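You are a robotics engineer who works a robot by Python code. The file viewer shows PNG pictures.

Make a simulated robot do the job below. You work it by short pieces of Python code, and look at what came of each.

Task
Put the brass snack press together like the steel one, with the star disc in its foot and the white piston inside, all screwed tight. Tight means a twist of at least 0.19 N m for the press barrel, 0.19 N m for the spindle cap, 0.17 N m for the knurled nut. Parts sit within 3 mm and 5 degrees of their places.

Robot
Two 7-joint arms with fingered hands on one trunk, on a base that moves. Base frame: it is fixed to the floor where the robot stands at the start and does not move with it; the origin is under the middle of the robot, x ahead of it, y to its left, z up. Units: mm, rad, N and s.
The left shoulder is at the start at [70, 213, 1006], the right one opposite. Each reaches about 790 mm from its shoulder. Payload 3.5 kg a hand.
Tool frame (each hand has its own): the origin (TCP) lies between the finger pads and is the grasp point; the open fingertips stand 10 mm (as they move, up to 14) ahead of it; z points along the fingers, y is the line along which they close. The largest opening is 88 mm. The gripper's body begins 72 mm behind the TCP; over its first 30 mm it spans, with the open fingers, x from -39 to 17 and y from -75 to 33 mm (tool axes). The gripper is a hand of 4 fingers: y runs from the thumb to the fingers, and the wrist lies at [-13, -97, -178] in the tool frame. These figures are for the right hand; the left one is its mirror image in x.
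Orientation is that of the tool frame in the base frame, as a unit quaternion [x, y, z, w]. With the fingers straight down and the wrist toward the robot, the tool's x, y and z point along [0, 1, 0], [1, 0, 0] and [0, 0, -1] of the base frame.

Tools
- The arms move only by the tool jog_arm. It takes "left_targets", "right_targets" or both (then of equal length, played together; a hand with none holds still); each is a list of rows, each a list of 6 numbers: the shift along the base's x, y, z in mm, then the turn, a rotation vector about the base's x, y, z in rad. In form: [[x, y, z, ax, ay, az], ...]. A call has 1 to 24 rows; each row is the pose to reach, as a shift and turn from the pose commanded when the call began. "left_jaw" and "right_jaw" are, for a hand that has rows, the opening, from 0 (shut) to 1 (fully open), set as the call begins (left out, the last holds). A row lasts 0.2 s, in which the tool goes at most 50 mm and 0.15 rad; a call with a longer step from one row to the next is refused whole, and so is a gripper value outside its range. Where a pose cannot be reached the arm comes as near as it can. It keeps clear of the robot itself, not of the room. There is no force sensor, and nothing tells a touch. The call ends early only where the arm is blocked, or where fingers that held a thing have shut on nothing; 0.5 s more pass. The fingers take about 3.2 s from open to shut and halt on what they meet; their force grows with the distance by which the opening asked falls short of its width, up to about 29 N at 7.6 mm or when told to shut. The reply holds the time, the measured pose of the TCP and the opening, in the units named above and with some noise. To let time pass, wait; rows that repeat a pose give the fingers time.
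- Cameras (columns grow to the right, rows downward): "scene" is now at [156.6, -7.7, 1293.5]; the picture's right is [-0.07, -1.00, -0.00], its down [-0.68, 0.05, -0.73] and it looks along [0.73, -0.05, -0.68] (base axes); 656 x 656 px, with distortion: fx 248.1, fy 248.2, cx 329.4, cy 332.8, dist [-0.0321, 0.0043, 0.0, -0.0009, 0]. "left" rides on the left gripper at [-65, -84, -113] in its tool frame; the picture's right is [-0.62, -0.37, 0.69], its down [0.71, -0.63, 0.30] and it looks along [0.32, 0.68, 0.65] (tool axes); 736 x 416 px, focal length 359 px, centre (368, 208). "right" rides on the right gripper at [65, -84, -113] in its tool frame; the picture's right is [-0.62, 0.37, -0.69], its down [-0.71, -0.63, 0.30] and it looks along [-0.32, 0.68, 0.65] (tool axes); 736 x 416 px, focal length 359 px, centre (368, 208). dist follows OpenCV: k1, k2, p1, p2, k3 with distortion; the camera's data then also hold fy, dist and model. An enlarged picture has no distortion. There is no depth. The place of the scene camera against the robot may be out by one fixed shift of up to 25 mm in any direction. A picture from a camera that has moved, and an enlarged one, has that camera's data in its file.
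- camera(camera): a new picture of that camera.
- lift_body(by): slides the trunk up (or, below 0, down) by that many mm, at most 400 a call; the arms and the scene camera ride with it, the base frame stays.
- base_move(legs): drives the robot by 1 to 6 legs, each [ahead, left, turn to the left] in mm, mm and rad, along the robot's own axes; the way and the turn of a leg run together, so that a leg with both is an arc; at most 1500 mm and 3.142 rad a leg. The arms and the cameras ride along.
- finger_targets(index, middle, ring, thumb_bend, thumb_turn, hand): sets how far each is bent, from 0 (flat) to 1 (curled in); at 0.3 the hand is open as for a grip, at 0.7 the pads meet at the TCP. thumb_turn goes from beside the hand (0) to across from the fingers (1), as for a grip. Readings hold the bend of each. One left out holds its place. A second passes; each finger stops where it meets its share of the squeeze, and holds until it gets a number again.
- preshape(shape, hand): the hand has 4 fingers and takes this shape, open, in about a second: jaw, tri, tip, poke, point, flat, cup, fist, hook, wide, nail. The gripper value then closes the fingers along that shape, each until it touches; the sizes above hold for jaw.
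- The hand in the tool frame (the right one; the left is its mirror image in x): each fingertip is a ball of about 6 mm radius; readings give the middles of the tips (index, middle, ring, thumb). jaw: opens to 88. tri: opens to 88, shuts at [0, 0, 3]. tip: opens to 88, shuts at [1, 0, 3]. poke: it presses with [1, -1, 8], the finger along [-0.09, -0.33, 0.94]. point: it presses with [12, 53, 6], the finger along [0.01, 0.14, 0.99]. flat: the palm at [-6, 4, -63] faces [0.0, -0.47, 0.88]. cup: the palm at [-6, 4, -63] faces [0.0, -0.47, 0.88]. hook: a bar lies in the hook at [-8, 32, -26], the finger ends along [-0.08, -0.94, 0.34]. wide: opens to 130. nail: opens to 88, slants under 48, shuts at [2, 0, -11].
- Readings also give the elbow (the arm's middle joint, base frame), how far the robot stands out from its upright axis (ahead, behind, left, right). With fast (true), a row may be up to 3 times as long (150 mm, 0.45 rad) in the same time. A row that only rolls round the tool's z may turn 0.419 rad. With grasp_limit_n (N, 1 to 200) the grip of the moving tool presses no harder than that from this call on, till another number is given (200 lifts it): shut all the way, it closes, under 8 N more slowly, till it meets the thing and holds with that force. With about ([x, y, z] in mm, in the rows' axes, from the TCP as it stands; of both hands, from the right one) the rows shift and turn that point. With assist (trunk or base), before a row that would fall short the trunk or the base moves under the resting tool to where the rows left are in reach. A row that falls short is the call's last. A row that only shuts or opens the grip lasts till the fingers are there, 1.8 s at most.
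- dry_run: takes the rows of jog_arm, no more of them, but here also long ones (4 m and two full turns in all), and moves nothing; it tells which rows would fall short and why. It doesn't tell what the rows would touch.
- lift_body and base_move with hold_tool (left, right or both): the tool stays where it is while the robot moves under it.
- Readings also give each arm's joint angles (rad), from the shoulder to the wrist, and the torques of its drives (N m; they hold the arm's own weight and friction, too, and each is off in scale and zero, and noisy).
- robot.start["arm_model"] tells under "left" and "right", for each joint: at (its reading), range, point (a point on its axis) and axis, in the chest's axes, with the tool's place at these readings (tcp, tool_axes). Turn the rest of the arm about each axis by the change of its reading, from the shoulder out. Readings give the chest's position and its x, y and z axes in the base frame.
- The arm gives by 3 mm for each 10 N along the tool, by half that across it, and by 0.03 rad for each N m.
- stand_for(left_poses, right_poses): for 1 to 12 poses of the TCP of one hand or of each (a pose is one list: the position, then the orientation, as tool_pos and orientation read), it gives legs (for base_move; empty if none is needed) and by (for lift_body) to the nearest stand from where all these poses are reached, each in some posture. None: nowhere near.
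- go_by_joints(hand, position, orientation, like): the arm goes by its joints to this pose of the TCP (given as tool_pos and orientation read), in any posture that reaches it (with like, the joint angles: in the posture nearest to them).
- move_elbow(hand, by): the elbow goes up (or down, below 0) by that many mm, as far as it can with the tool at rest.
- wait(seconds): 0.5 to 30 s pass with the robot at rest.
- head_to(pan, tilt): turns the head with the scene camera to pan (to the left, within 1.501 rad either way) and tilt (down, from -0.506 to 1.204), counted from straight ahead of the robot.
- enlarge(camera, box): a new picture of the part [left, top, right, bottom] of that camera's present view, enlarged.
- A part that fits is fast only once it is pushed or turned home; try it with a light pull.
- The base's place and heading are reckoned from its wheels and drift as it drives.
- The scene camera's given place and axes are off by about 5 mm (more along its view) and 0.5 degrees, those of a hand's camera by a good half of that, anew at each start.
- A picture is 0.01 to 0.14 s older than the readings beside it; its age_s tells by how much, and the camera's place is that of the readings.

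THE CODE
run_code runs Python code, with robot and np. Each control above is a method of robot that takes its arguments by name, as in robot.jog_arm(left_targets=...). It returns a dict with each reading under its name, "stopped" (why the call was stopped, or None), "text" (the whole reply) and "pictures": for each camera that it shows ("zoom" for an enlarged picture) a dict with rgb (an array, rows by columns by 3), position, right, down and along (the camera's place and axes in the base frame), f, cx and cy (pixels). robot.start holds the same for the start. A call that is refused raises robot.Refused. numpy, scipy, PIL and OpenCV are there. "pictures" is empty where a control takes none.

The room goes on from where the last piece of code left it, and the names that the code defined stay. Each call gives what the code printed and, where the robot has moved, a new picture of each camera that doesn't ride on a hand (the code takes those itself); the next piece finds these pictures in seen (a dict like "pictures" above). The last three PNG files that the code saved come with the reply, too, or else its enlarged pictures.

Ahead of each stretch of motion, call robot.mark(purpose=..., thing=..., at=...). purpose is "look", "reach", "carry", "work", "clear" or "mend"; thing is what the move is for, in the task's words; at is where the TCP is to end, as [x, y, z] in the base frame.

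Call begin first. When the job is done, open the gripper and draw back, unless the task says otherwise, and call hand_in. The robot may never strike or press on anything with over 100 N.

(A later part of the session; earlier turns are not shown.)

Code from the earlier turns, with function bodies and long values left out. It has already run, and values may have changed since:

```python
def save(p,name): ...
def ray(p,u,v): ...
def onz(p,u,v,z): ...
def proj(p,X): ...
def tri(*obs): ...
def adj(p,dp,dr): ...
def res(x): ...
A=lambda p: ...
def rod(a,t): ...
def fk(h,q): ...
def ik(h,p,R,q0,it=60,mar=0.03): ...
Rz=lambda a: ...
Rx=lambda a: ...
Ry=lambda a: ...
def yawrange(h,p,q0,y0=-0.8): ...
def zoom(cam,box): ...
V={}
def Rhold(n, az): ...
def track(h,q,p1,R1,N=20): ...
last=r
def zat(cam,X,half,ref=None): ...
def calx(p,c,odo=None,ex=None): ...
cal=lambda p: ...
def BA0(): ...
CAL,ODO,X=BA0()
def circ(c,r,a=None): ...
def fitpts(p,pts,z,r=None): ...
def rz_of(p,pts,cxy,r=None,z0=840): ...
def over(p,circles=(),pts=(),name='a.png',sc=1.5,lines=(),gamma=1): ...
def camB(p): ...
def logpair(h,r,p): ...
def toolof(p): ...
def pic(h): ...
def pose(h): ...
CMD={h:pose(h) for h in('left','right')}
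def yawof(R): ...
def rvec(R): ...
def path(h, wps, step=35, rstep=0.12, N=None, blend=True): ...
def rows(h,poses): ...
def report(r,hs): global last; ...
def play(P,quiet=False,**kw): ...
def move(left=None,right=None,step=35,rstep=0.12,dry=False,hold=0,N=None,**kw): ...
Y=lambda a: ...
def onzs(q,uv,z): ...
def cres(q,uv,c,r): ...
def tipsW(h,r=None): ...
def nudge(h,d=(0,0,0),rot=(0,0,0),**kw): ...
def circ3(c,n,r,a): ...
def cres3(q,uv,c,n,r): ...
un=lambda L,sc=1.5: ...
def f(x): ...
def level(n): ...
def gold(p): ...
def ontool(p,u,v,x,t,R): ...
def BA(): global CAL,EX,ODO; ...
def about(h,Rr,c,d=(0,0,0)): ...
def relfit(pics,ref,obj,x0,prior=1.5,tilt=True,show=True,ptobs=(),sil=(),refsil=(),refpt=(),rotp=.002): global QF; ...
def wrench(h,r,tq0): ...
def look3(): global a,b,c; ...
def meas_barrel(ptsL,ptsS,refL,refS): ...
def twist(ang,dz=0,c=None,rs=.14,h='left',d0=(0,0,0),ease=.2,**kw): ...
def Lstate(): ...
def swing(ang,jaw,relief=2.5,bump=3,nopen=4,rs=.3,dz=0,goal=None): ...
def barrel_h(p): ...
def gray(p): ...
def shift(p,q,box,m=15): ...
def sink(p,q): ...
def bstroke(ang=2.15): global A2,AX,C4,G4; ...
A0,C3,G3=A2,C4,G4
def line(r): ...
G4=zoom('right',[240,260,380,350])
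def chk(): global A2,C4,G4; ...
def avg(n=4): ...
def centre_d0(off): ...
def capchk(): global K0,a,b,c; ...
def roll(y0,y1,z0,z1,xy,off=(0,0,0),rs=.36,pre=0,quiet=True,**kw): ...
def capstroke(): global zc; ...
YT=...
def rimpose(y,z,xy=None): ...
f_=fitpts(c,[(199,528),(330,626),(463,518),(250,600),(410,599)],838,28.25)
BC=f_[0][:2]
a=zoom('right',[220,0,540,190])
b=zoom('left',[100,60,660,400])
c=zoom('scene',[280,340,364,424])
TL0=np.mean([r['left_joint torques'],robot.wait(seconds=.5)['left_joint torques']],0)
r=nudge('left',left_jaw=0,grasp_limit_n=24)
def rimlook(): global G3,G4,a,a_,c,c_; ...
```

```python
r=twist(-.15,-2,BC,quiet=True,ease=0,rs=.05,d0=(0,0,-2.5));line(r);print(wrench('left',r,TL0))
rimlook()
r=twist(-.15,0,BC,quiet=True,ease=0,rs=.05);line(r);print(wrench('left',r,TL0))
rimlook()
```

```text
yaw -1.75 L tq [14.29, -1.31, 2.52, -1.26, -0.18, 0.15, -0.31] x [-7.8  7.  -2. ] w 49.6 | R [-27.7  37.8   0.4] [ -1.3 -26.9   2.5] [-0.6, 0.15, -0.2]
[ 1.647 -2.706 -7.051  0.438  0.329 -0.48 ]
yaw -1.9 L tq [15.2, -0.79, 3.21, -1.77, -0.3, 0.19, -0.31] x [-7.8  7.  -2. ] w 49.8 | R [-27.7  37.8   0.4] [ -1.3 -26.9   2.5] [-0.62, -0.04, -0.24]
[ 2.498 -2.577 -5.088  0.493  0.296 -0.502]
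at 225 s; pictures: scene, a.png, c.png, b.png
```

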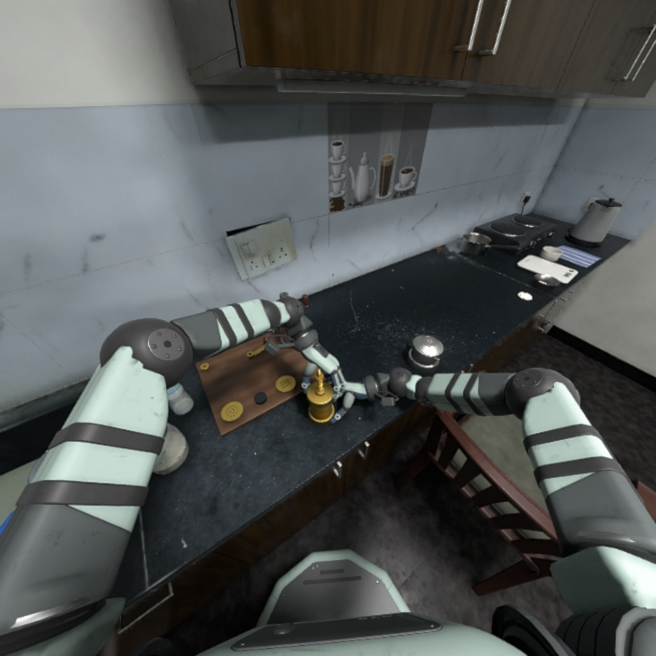

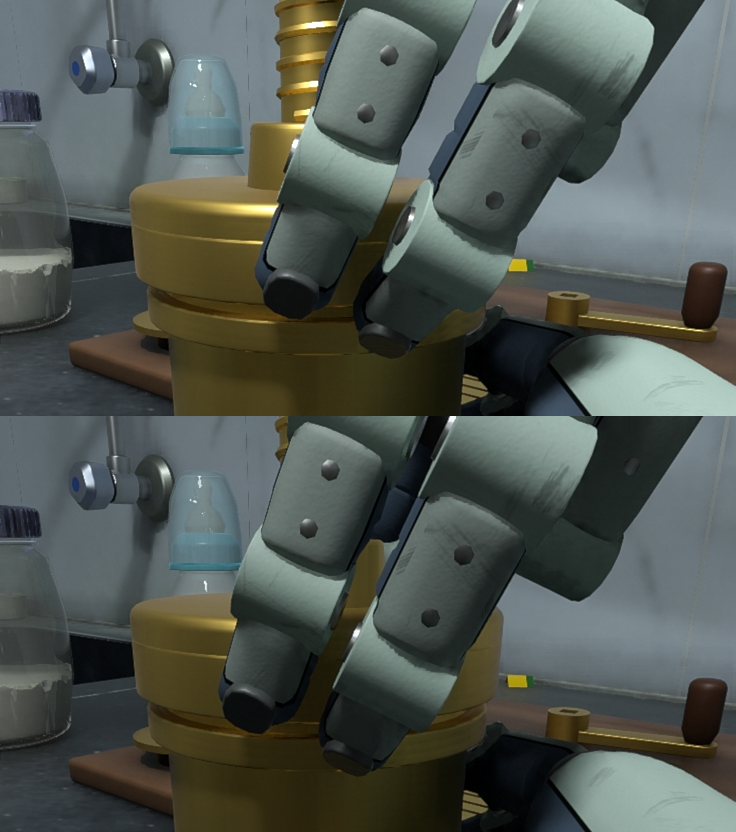

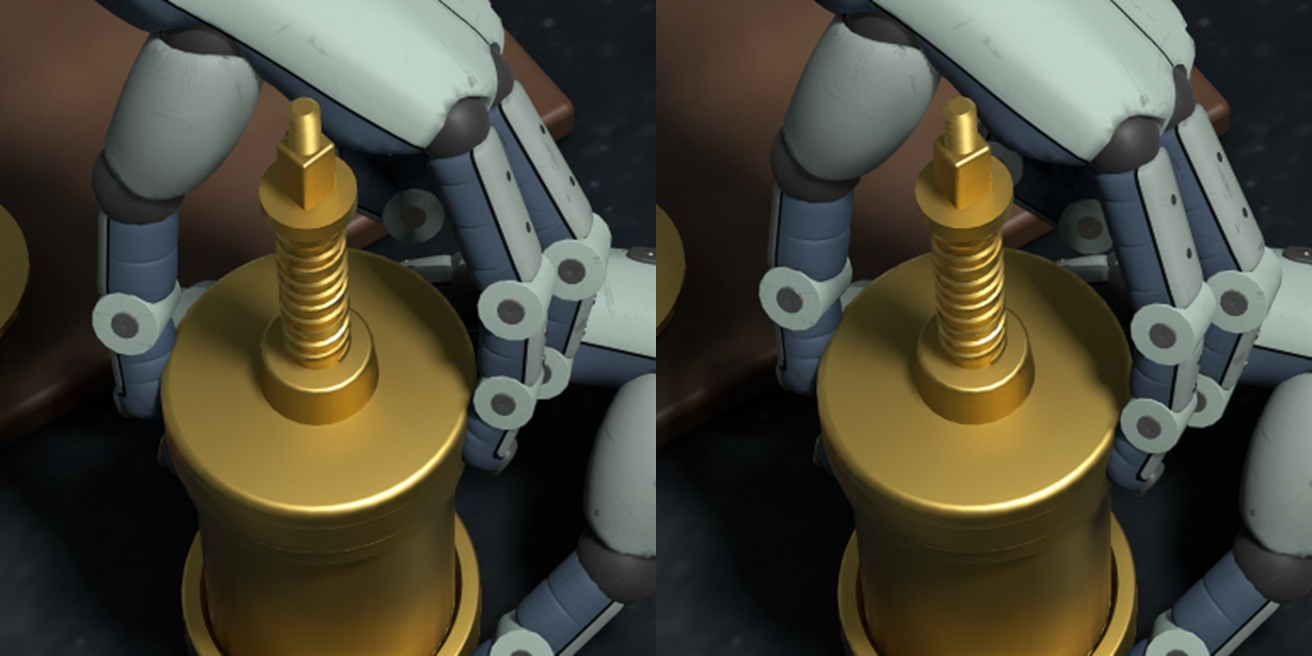

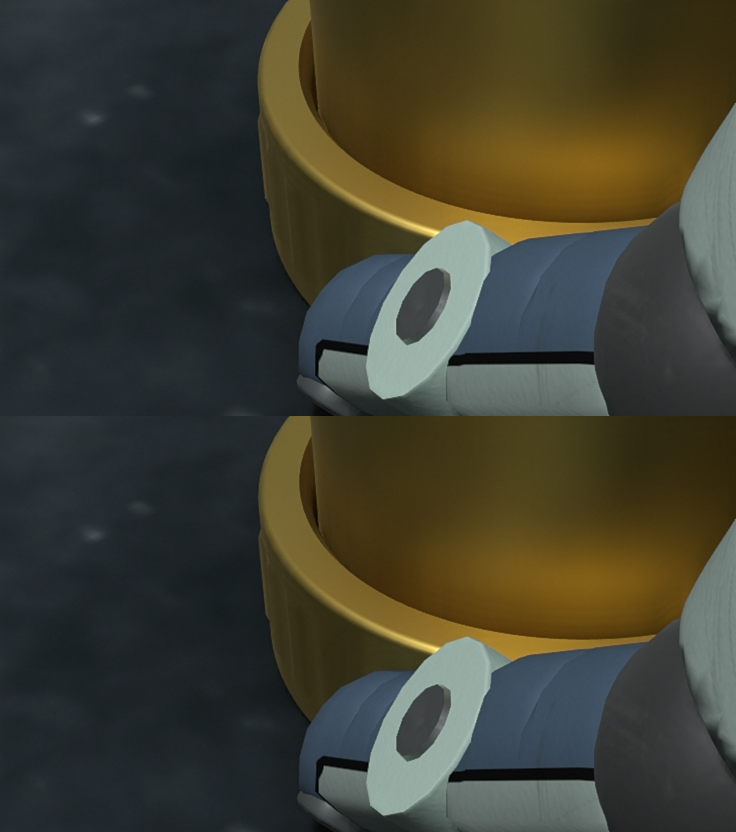

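```python
print(robot.dry_run(left_targets=[[0,0,0,0,0,-a_] for a_ in np.arange(1,9)*.15])['text'])
for i in range(2):
    r=twist(-.16,-.05,BC,quiet=True,ease=0,rs=.06);line(r);print(wrench('left',r,TL0))
    if r['left_joint torques'][6]<-.5:break
rimlook()
```

```text
left hand would fall short: row 8 (row 8: joint 2, 6 at its end (1 is at the shoulder); short by 2.0 mm and 0.157 rad; no clear posture reaches the last pose from here; it does with the base 0.0 mm ahead and -100.0 to the left; it does with the tool turned by [-0.175, -0.175, -0.07] rad about the base axes; with assist the robot looks for a place from which the rows are in reach)
left fingertips at the last pose, as now bent (base frame): [[669.0, 14.0, 907.0], [670.0, 1.0, 901.0], [708.0, -34.0, 948.0], [737.0, 12.0, 904.0]]
yaw -2.06 L tq [15.35, -0.13, 2.47, -2.29, -0.32, 0.3, -0.36] x [-7.8  7.   0. ] w 49.8 | R [-27.7  37.8   0.4] [ -1.3 -26.9   2.5] [-0.62, 0.12, -0.21]
[ 4.349 -1.37  -5.585  0.703  0.198 -0.612]
yaw -2.22 L tq [15.14, -0.15, 1.91, -2.75, -0.1, 0.18, -0.3] x [-7.8  7.   0. ] w 49.6 | R [-27.7  37.8   0.4] [ -1.3 -26.9   2.5] [-0.67, 0.1, -0.25]
[15.414 -3.806 -8.041  1.583  2.147 -1.531]
at 227 s; pictures: scene, a.png, c.png, b.png
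```

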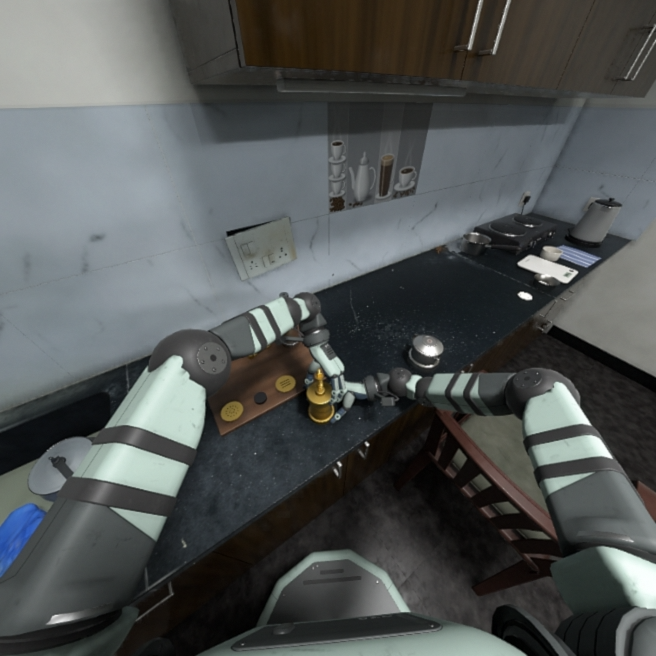

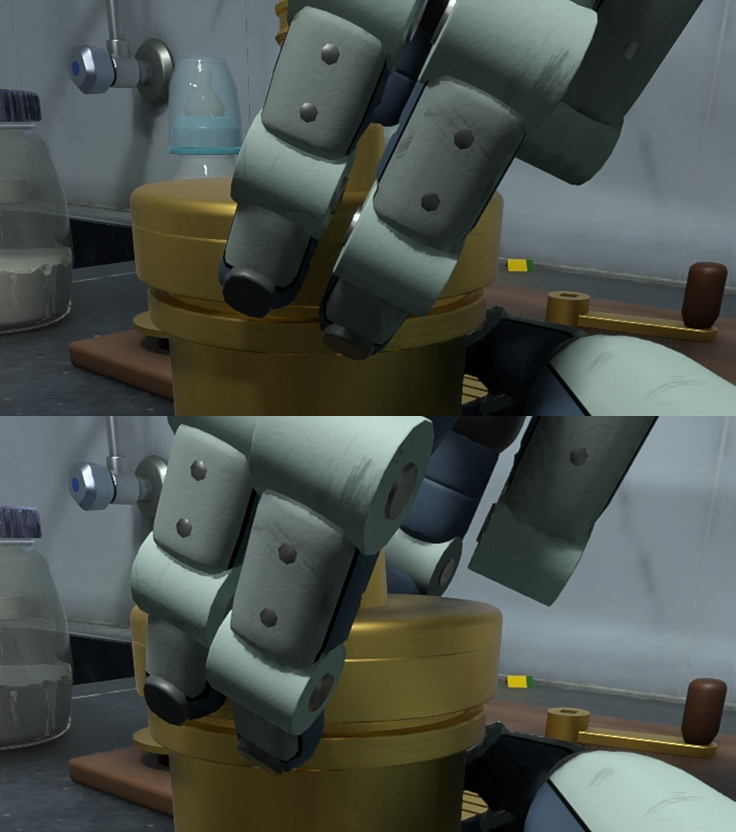

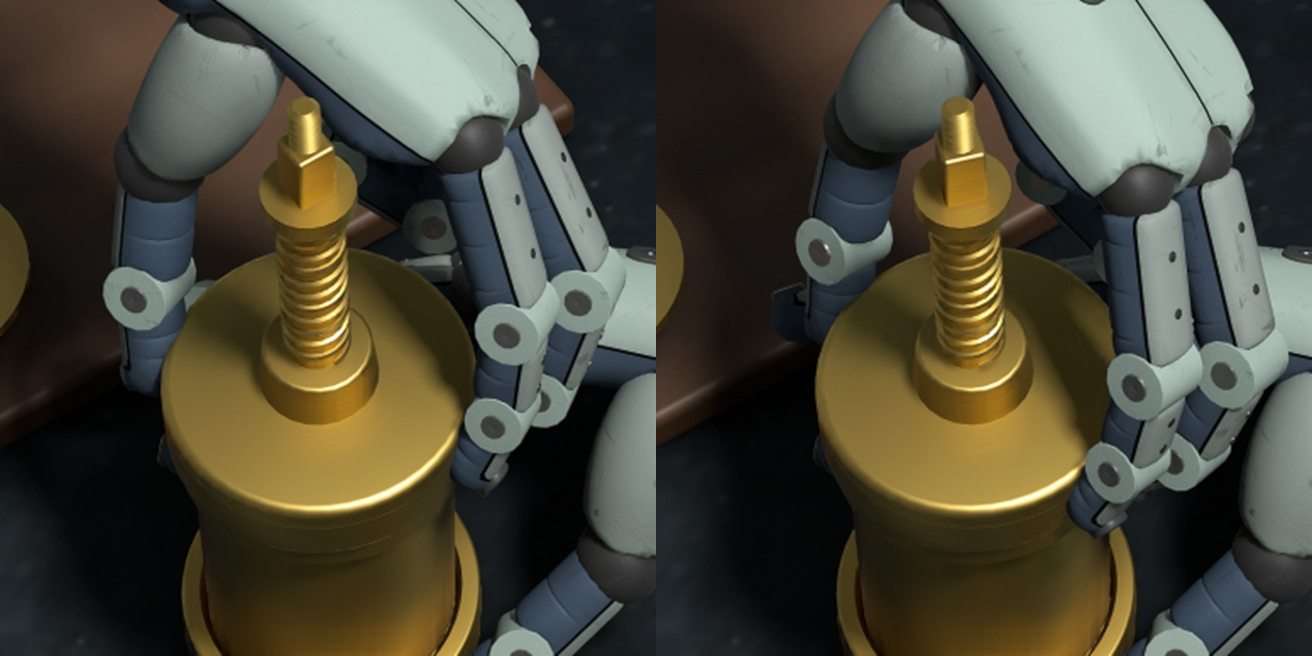

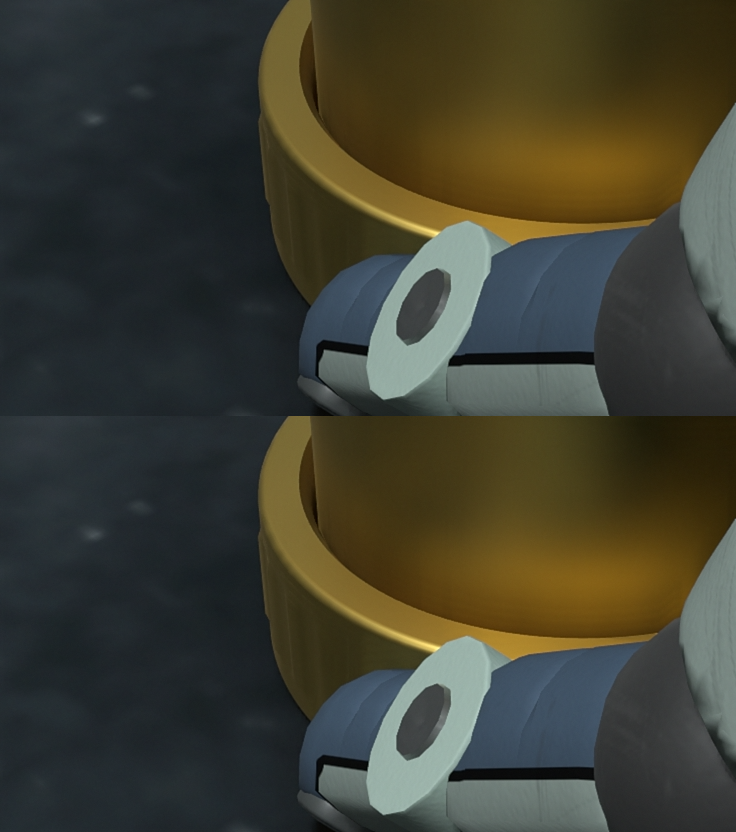

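```python
for i in range(3):
    r=twist(-.21,-.07,BC,quiet=True,ease=0,rs=.08);line(r)
    if r['left_joint torques'][6]<-.47:break
print(r['left_joint angles'])
rimlook()
```

```text
yaw -2.43 L tq [16.04, 0.2, 1.58, -3.48, -0.2, 0.23, -0.37] x [-7.8  7.   0. ] w 49.6 | R [-27.7  37.8   0.4] [ -1.3 -26.9   2.5] [-0.65, 0.08, -0.2]
yaw -2.64 L tq [14.68, -0.51, 1.09, -3.14, -0.09, 0.3, -0.36] x [-7.8  8.1 -1.9] w 49.1 | R [-27.7  37.8   0.4] [ -1.3 -26.9   2.5] [-0.63, 0.08, -0.22]
yaw -2.85 L tq [14.97, 0.5, -0.03, -3.49, -0.08, 0.3, -0.47] x [-7.2  8.1 -1.9] w 49.1 | R [-27.7  37.8   0.4] [ -1.3 -26.9   2.5] [-0.87, -0.25, -0.15]
[1.696, -0.398, 0.293, 0.417, -0.054, -2.002, -2.121]
at 231 s; pictures: scene, a.png, c.png, b.png
```

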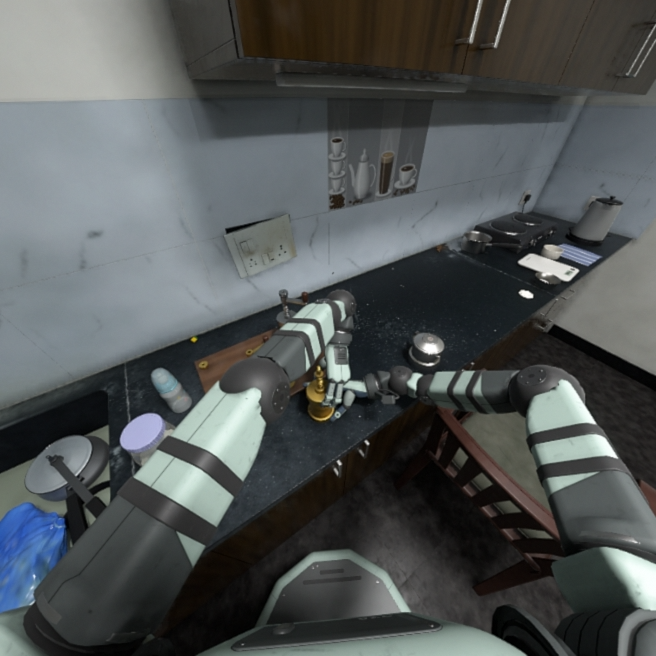

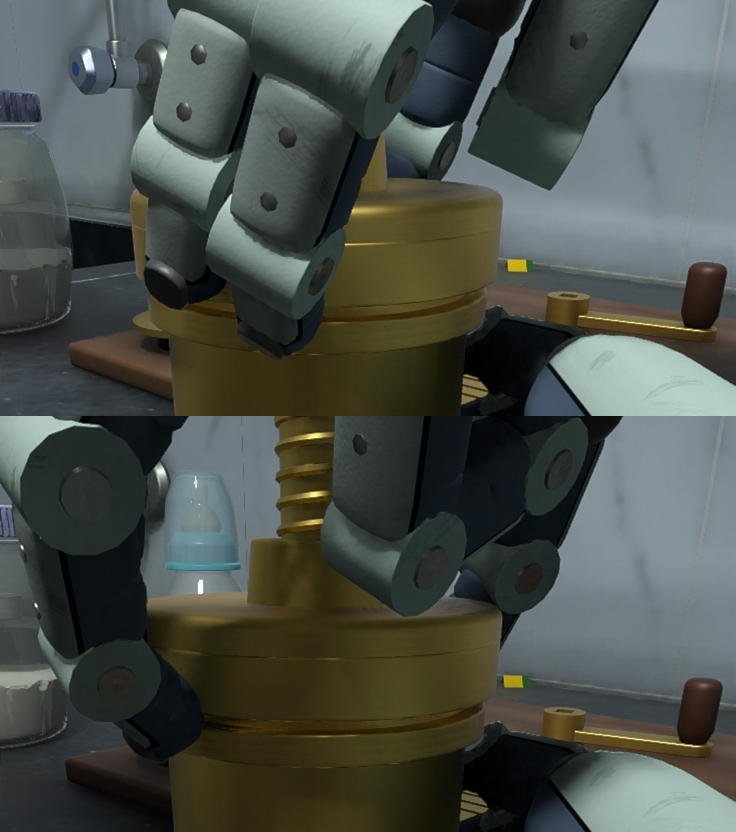

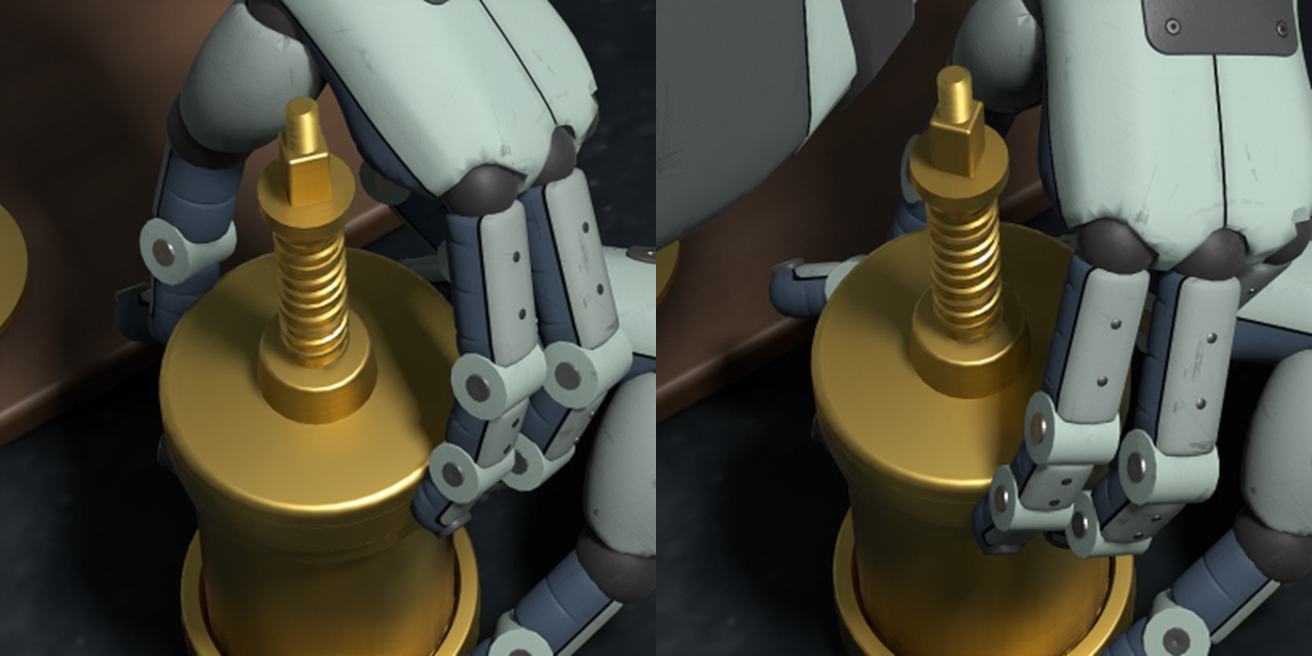

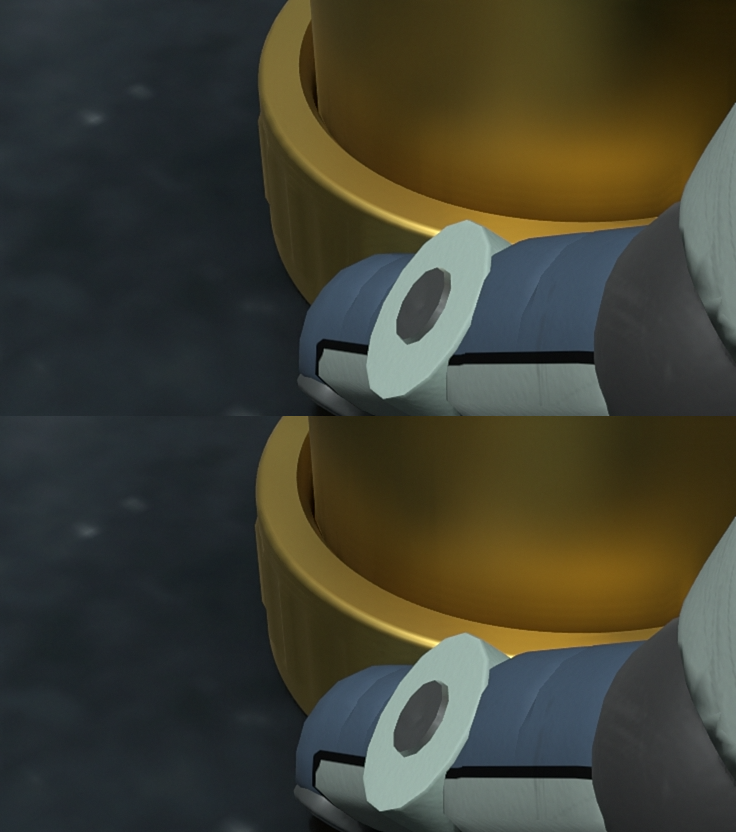

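```python
print(last['chest position'],r['chest position'])
r=move(left=[rimpose(-2.85,907.5)],left_jaw=.8,hold=5,quiet=True)
r=twist(1.2,1.0,BC,quiet=True)
TL0=np.mean([r['left_joint torques'],robot.wait(seconds=.5)['left_joint torques']],0);print(TL0)
r=nudge('left',left_jaw=0);print(tipsW('left'))
rimlook()
for i in range(4):
    r=twist(-.15,-2 if i==0 else 0,BC,quiet=True,ease=0,rs=.05,d0=(0,0,-3 if i==0 else 0));line(r)
    if r['left_joint torques'][6]<-.55:break
rimlook()
```

```text
[225.3, 0.2, 1126.5] [224.6, -0.2, 1116.7]
[17.24  -0.175  4.68  -1.66  -0.295 -0.375 -0.185]
["left joints allow a turn about the tool's z of: [0.873, -2.269]"]
left t 236.9 pos [703.1   7.  914.2] err [1.  0.2 3. ] [-0.005  0.004 -0.002] yaw -1.652 w 52.7
   tips [[-7.0, 33.4, 3.0], [8.1, 33.0, 2.0], [21.0, -6.5, -50.8], [0.7, -33.8, 3.4]] bend [0.45, 0.45, 0.99, 0.49, 0.99]
   q [1.847, 0.206, 1.014, 1.154, 0.632, -1.096, -1.696] tq [17.34, -0.2, 5.55, -1.07, -0.48, -0.56, -0.14]
[[692.76  -25.66  914.522]
 [706.922 -26.444 909.232]
 [743.483  10.449 951.854]
 [705.055  40.739 910.613]]
yaw -1.8 L tq [14.6, -0.88, 2.86, -0.59, -0.05, -0.28, -0.37] x [-7.   7.5 -3.9] w 49.9 | R [-29.   37.4   1.1] [ -0.9 -27.1   4.5] [-0.58, 0.16, -0.26]
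yaw -1.95 L tq [14.6, -0.65, 2.45, -1.12, -0.24, 0.14, -0.49] x [-7.   7.5 -2.5] w 49.9 | R [-29.   37.4   1.1] [ -0.9 -27.1   4.5] [-0.62, -0.01, -0.25]
yaw -2.1 L tq [14.56, 0.1, 2.08, -0.84, -0.26, 0.1, -0.59] x [-8.1  7.8 -0.2] w 49.2 | R [-29.   37.4   1.1] [ -0.9 -27.1   4.5] [-0.63, -0.17, -0.24]
at 240 s; pictures: scene, a.png, c.png, b.png
```

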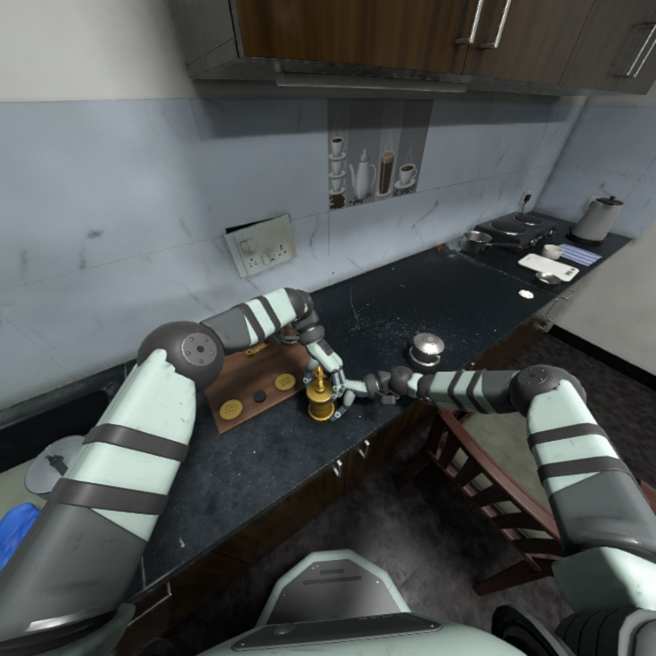

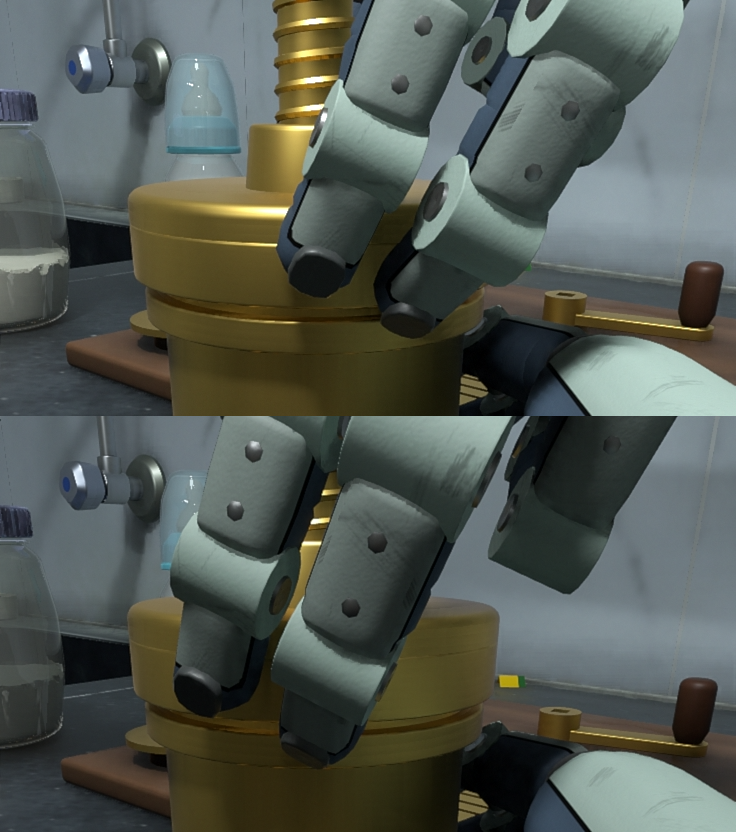

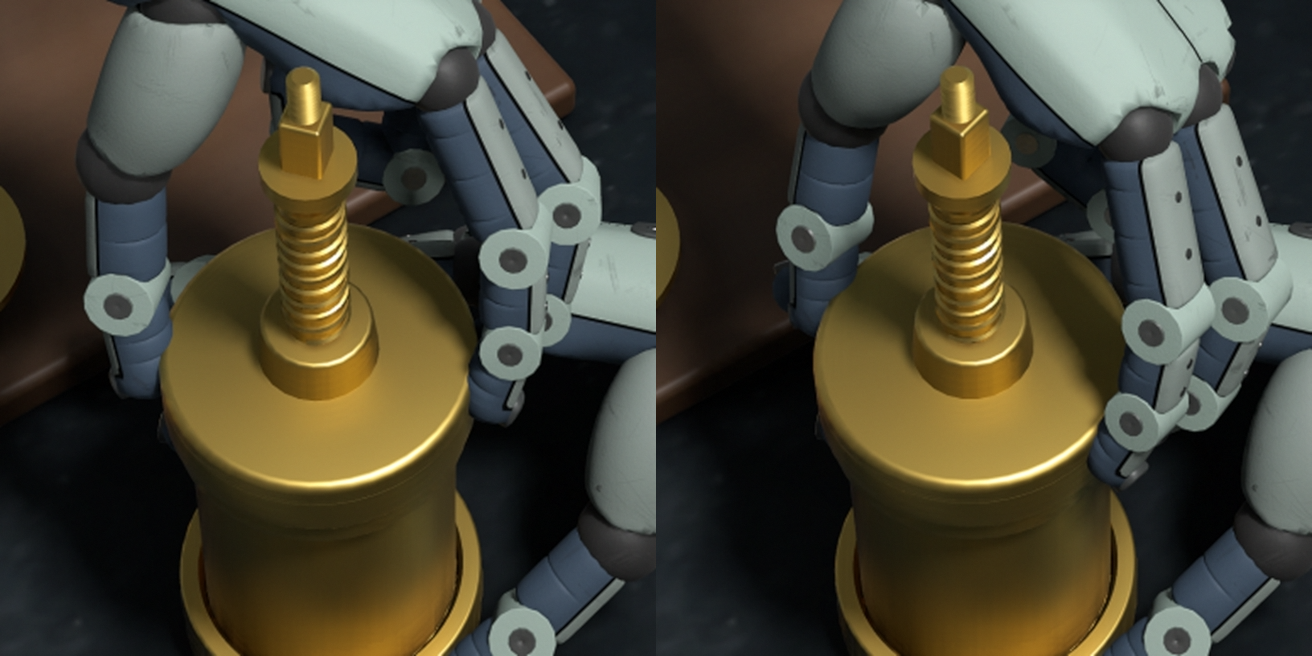

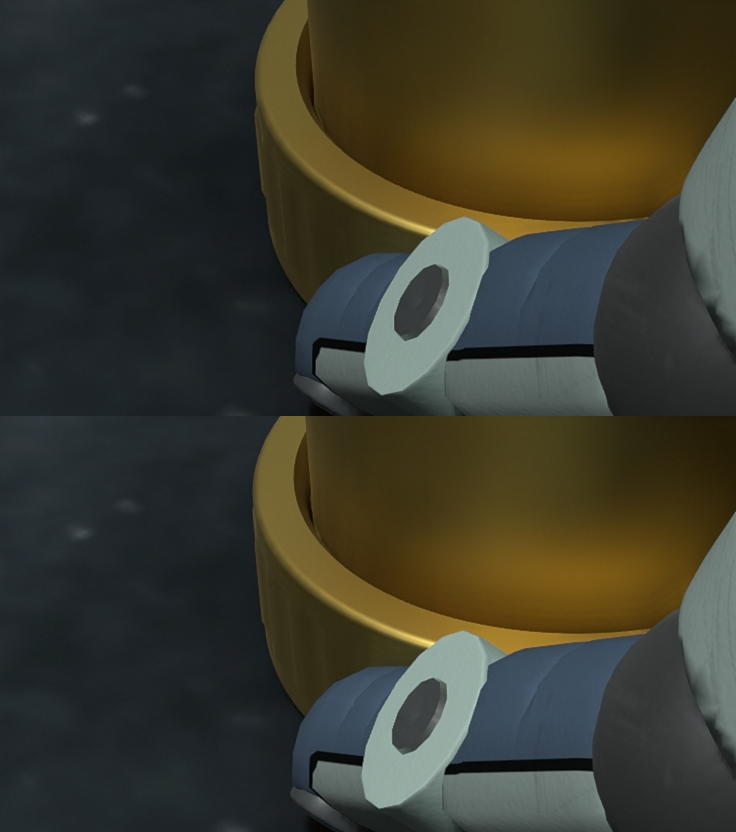

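```python
r=twist(-.1,0,BC,quiet=True,ease=0,rs=.04);line(r);rimlook()
robot.mark(purpose='clear',thing='spindle cap',at=[BC[0],BC[1],1020])
r=nudge('left',(0,0,5),left_jaw=.8,hold=5,quiet=True);line(r)
print(tipsW('right',r))
```

```text
yaw -2.2 L tq [15.0, -0.13, 2.71, -1.58, -0.26, 0.23, -0.58] x [-9.4  7.2 -0.6] w 51.7 | R [-30.3  35.9   1.3] [ -0.6 -26.9   3.1] [-0.81, -0.49, -0.17]
yaw -2.2 L tq [17.88, 1.63, 2.42, -2.92, 0.08, -0.37, -0.16] x [-8.   8.2  0.2] w 69.4 | R [-30.3  35.9   1.3] [ -0.9 -26.8   3.8] [-0.77, -0.19, -0.23]
[[746.382  45.577 878.609]
 [731.312  37.322 847.496]
 [735.645  20.169 826.056]
 [677.665 -17.713 828.359]]
at 243 s; pictures: scene, a.png, c.png, b.png
```

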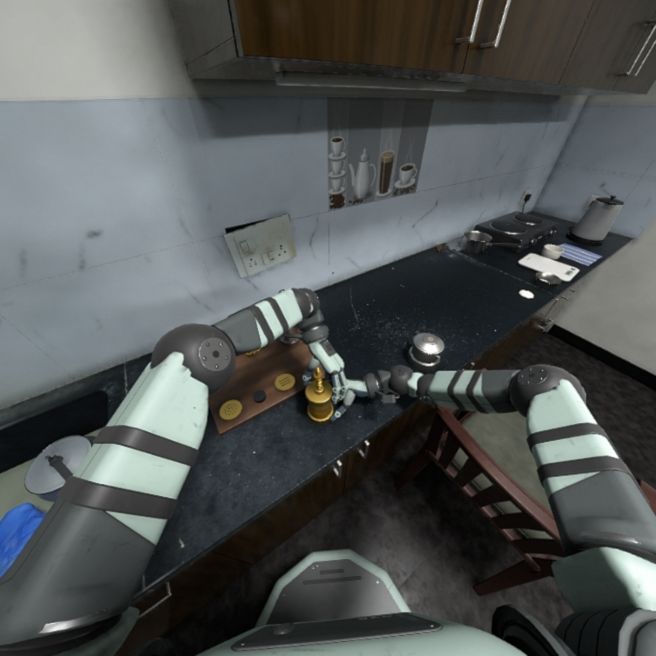

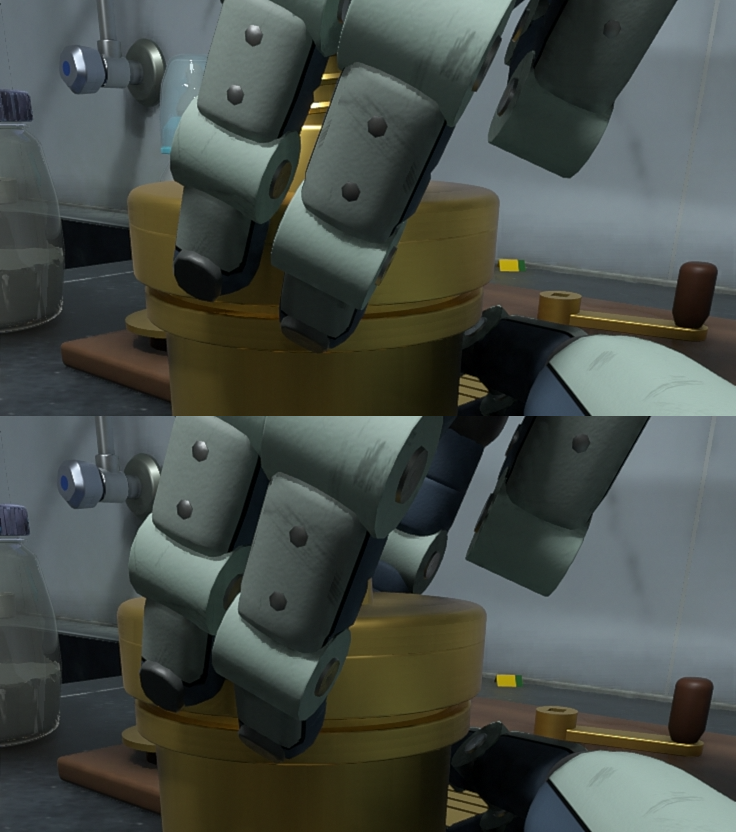

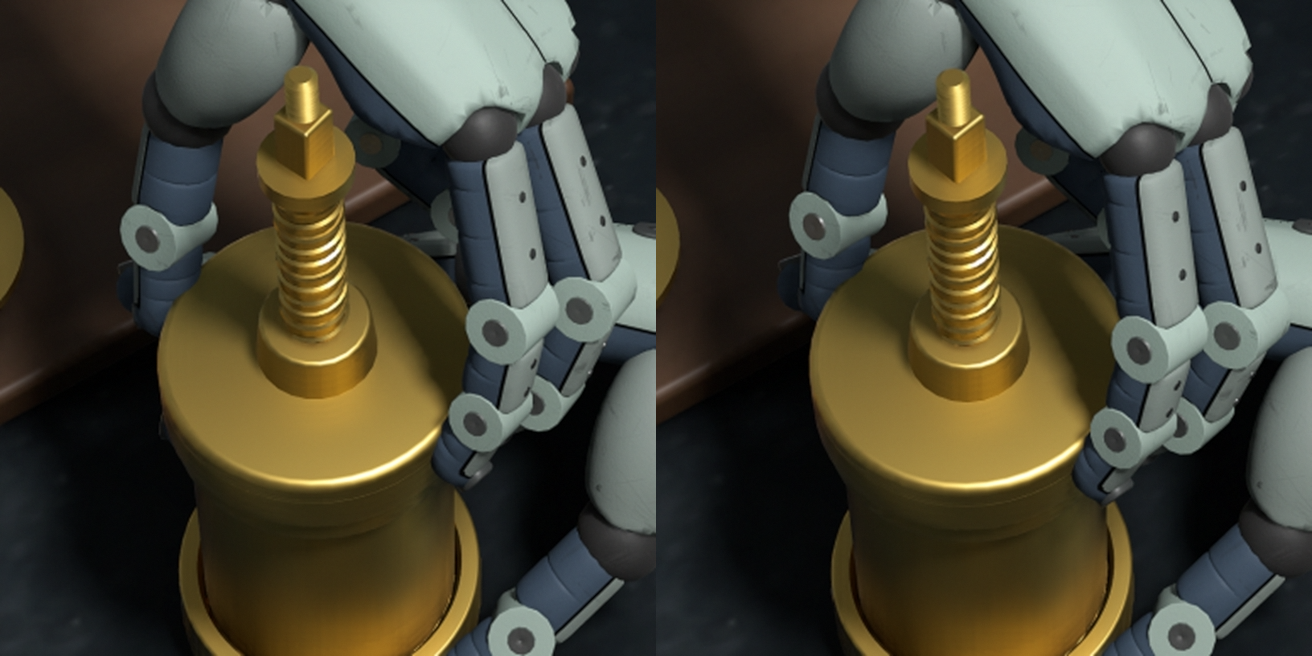

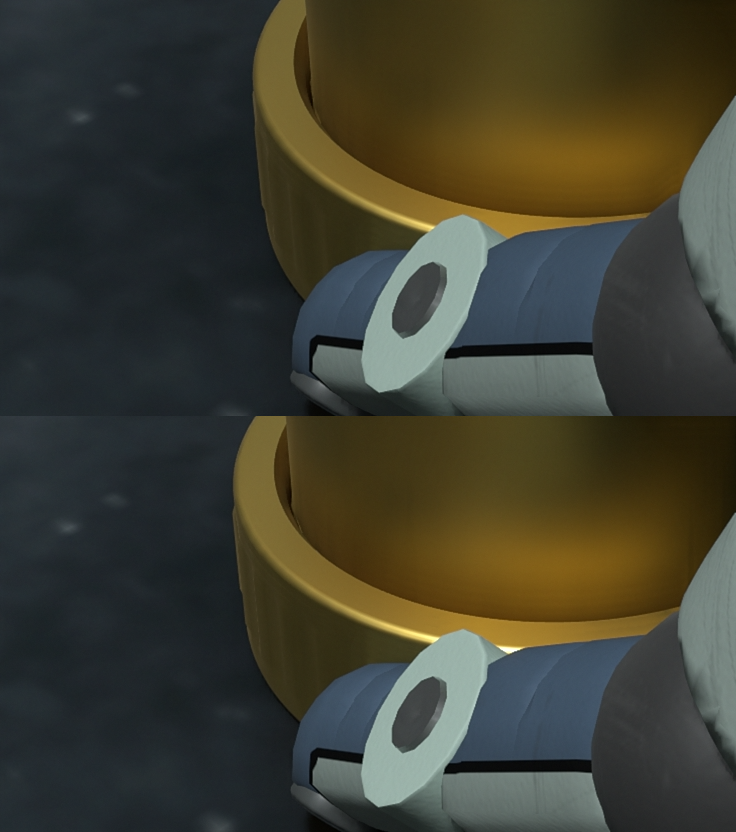

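```python
c=zoom('scene',[290,360,356,426]);save(c,'c.png')
Ck=X['crank'];q=calx(V['l6cr'],CAL['left'],ODO,EX['l6'])
H4=np.array([onz(q,u,v,Ck[2]) for u,v in[(357,294),(396,285),(400,320),(360,330)]]);e=np.roll(H4,-1,0)-H4
print('hole',H4.mean(0),np.linalg.norm(e,axis=1),np.degrees(np.arctan2(e[:,1],e[:,0]))%90)
q=calx(V['l6sp'],CAL['left'],ODO,EX['l6'])
S4=np.array([onz(q,u,v,918.5) for u,v in[(458,148),(447,268),(298,238)]]);print('square',np.linalg.norm(np.diff(S4,axis=0),axis=1))
print(np.degrees(np.arctan2(*(X['knob']-Ck)[1::-1])))
RB=Rhold([1,0,0],0.3)
move(left=[rimpose(-2.1,965),([*BC,1025],Y(-1.7)),([790,150,1010],Y(-.5)),([885,212,915],Y(.65)),([*Ck[:2],843],Y(.78))],right=[(CMD['right'][0]+[0,0,20],CMD['right'][1]),(np.r_[BC,885]-RB@[0,0,3],RB)],dry=True,N=24)
```

```text
hole [899.044 218.309 845.993] [8.363 8.24  8.473 8.635] [41.197 42.995 43.885 42.243]
square [7.969 8.05 ]
-48.78391085327091
24 every row is in reach
left fingertips at the last pose, as now bent (base frame): [[934.0, 242.0, 841.0], [923.0, 253.0, 841.0], [880.0, 230.0, 891.0], [870.0, 189.0, 842.0]]
right fingertips at the last pose, as now bent (base frame): [[778.0, 12.0, 896.0], [748.0, 23.0, 879.0], [733.0, 16.0, 858.0], [672.0, 0.0, 886.0]]
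at 243 s; pictures: scene, c.png
```

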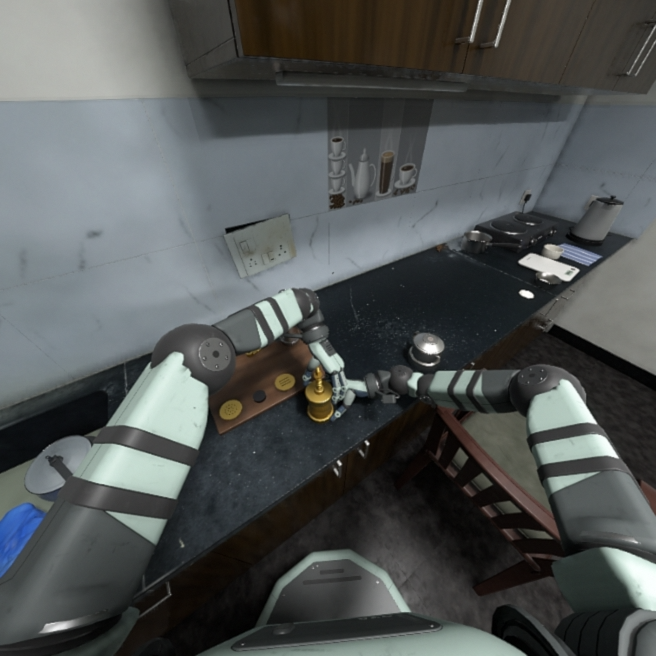

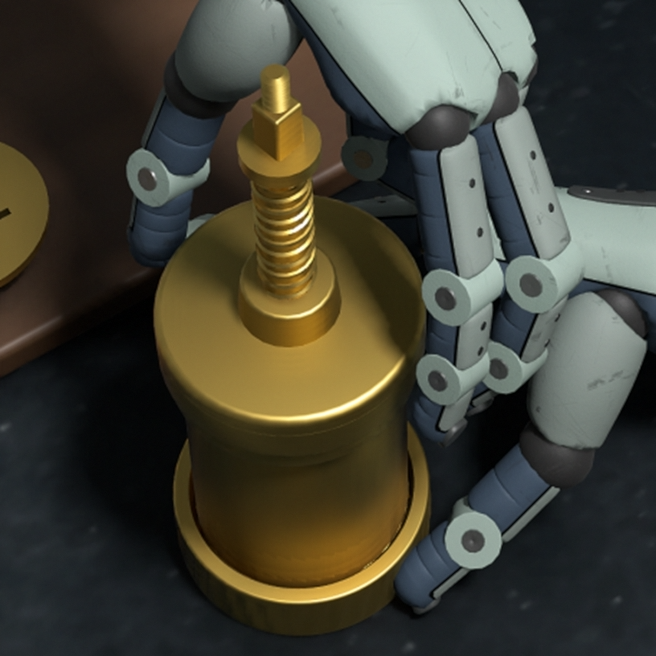

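```python
St=onz(cal(V['s1c']),311,65,1012);Sk=onz(cal(V['s1c']),485,68,1020);print(St,Sk,onz(cal(V['s0b']),204,69,1012),onz(cal(V['s0b']),379,65,1020),np.linalg.norm((St-Sk)[:2]))
print(fitpts(V['s1c'],[(293,475),(454,447),(370,511)],848.5,32.2))
# camera housing in the tool frame
t3,R3_=toolof(V['L3'])
for uv in[(370,495),(335,532),(405,460),(390,538),(350,455)]:
    o,d=ray(cal(V['s3a']),*uv);o=R3_.T@(o-t3);d=R3_.T@d;P=o+d*(-122-o[2])/d[2];print(P,np.r_[Ck[:2],843]+Y(.78)@P)
f_=fitpts(c,[(190,503),(303,587),(415,494),(230,562),(375,560)],838,28.25);print(f_,onz(cal(c),274,74,998.3))
```

```text
[ 970.462   98.807 1012.   ] [ 946.584   37.57  1020.   ] [ 972.566   98.429 1012.   ] [ 947.845   37.8   1020.   ] 65.72771724598324
(array([959.438,  96.95 ,  20.   ]), np.float64(0.47))
[ -67.92   -91.939 -122.   ] [881.493 105.315 965.   ]
[ -63.836 -105.297 -122.   ] [869.125  98.824 965.   ]
[ -72.472  -78.691 -122.   ] [894.113 111.396 965.   ]
[ -79.855 -103.418 -122.   ] [881.726  88.758 965.   ]
[ -55.921  -80.881 -122.   ] [880.916 121.623 965.   ]
(array([700.072,   8.887,  20.   ]), np.float64(0.59)) [702.669   9.566 998.3  ]
at 243 s; pictures: none, as the robot has not moved
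```

```python
BC=np.array([700.4,9.0])
r=move(left=[rimpose(-2.1,965),([*BC,1025],Y(-1.7))],right=[(CMD['right'][0]+[0,0,3.5],CMD['right'][1])],step=25,quiet=True)
robot.mark(purpose='reach',thing='crank',at=[Ck[0],Ck[1],843])
r=robot.finger_targets(hand='right',thumb_bend=0.38,ring=0.3,thumb_turn=.98);report(r,['right'])
r=move(left=[([780,150,1015],Y(-.5)),([865,215,930],Y(.6)),([*Ck[:2],866],Y(.78))],right=[(CMD['right'][0]+[0,0,18],CMD['right'][1]),(np.r_[BC,883.5]-RB@[0,0,3],RB)],left_jaw=.45,rstep=.135)
a=pic('right');b=zoom('left',[290,90,600,370]);c=zoom('scene',[290,350,380,440])
T=tipsW('right');print(T)
save(np.vstack([a['rgb'],over(b,[[*Ck,10.75]],tipsW('left'),None,sc=1)]),'a.png');over(c,[],T,'c.png',sc=1)
```

```text
right t 246.6 pos [695.7   1.3 841.5] err [-0.3  0.2  1.8] [-0.002  0.002 -0.005] yaw 0.856 w 106.9
   tips [[9.0, 77.0, -15.7], [-8.1, 54.2, 2.9], [-24.9, 50.9, 0.3], [2.0, -42.4, 1.7]] bend [0.04, 0.28, 0.3, 0.33, 0.98]
   q [1.497, 0.506, 0.778, 1.353, -0.581, -0.682, -0.719] tq [15.5, 0.48, 4.11, 0.41, -1.28, 0.02, -0.07]
["left joints allow a turn about the tool's z of: [1.92, 0.0]", "right joints allow a turn about the tool's z of: [2.793, -1.047]"]
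left t 252.2 pos [898.4 217.9 867.1] err [-0.7 -0.4  1.1] [-0.003 -0.003 -0.004] yaw 0.776 w 39.9
   tips [[-7.3, 25.3, 3.1], [7.7, 26.3, 2.8], [20.8, -5.9, -46.6], [-0.2, -25.9, 2.0]] bend [0.52, 0.52, 0.95, 0.51, 1.0]
   q [1.752, 0.091, 0.894, 0.759, 1.166, 0.049, -0.066] tq [18.81, 0.06, 2.42, -2.36, 0.22, 0.38, -0.19]
right t 252.2 pos [701.4   5.4 885.4] err [ 0.1 -0.7  1.9] [-0.001 -0.002 -0.001] yaw 0.299 w 106.0
   tips [[9.0, 77.0, -15.7], [-8.1, 54.2, 2.9], [-23.1, 50.2, 0.0], [1.5, -42.4, 3.6]] bend [0.04, 0.28, 0.3, 0.33, 0.97]
   q [1.286, 0.695, 0.993, 1.627, -0.668, -0.316, -0.274] tq [12.94, 0.77, 4.65, 2.05, -1.41, -0.2, 0.01]
[[779.597  13.087 894.532]
 [752.361  24.143 877.38 ]
 [749.417  20.186 862.377]
 [659.818  -3.615 886.84 ]]
at 252 s; pictures: scene, a.png, c.png
```

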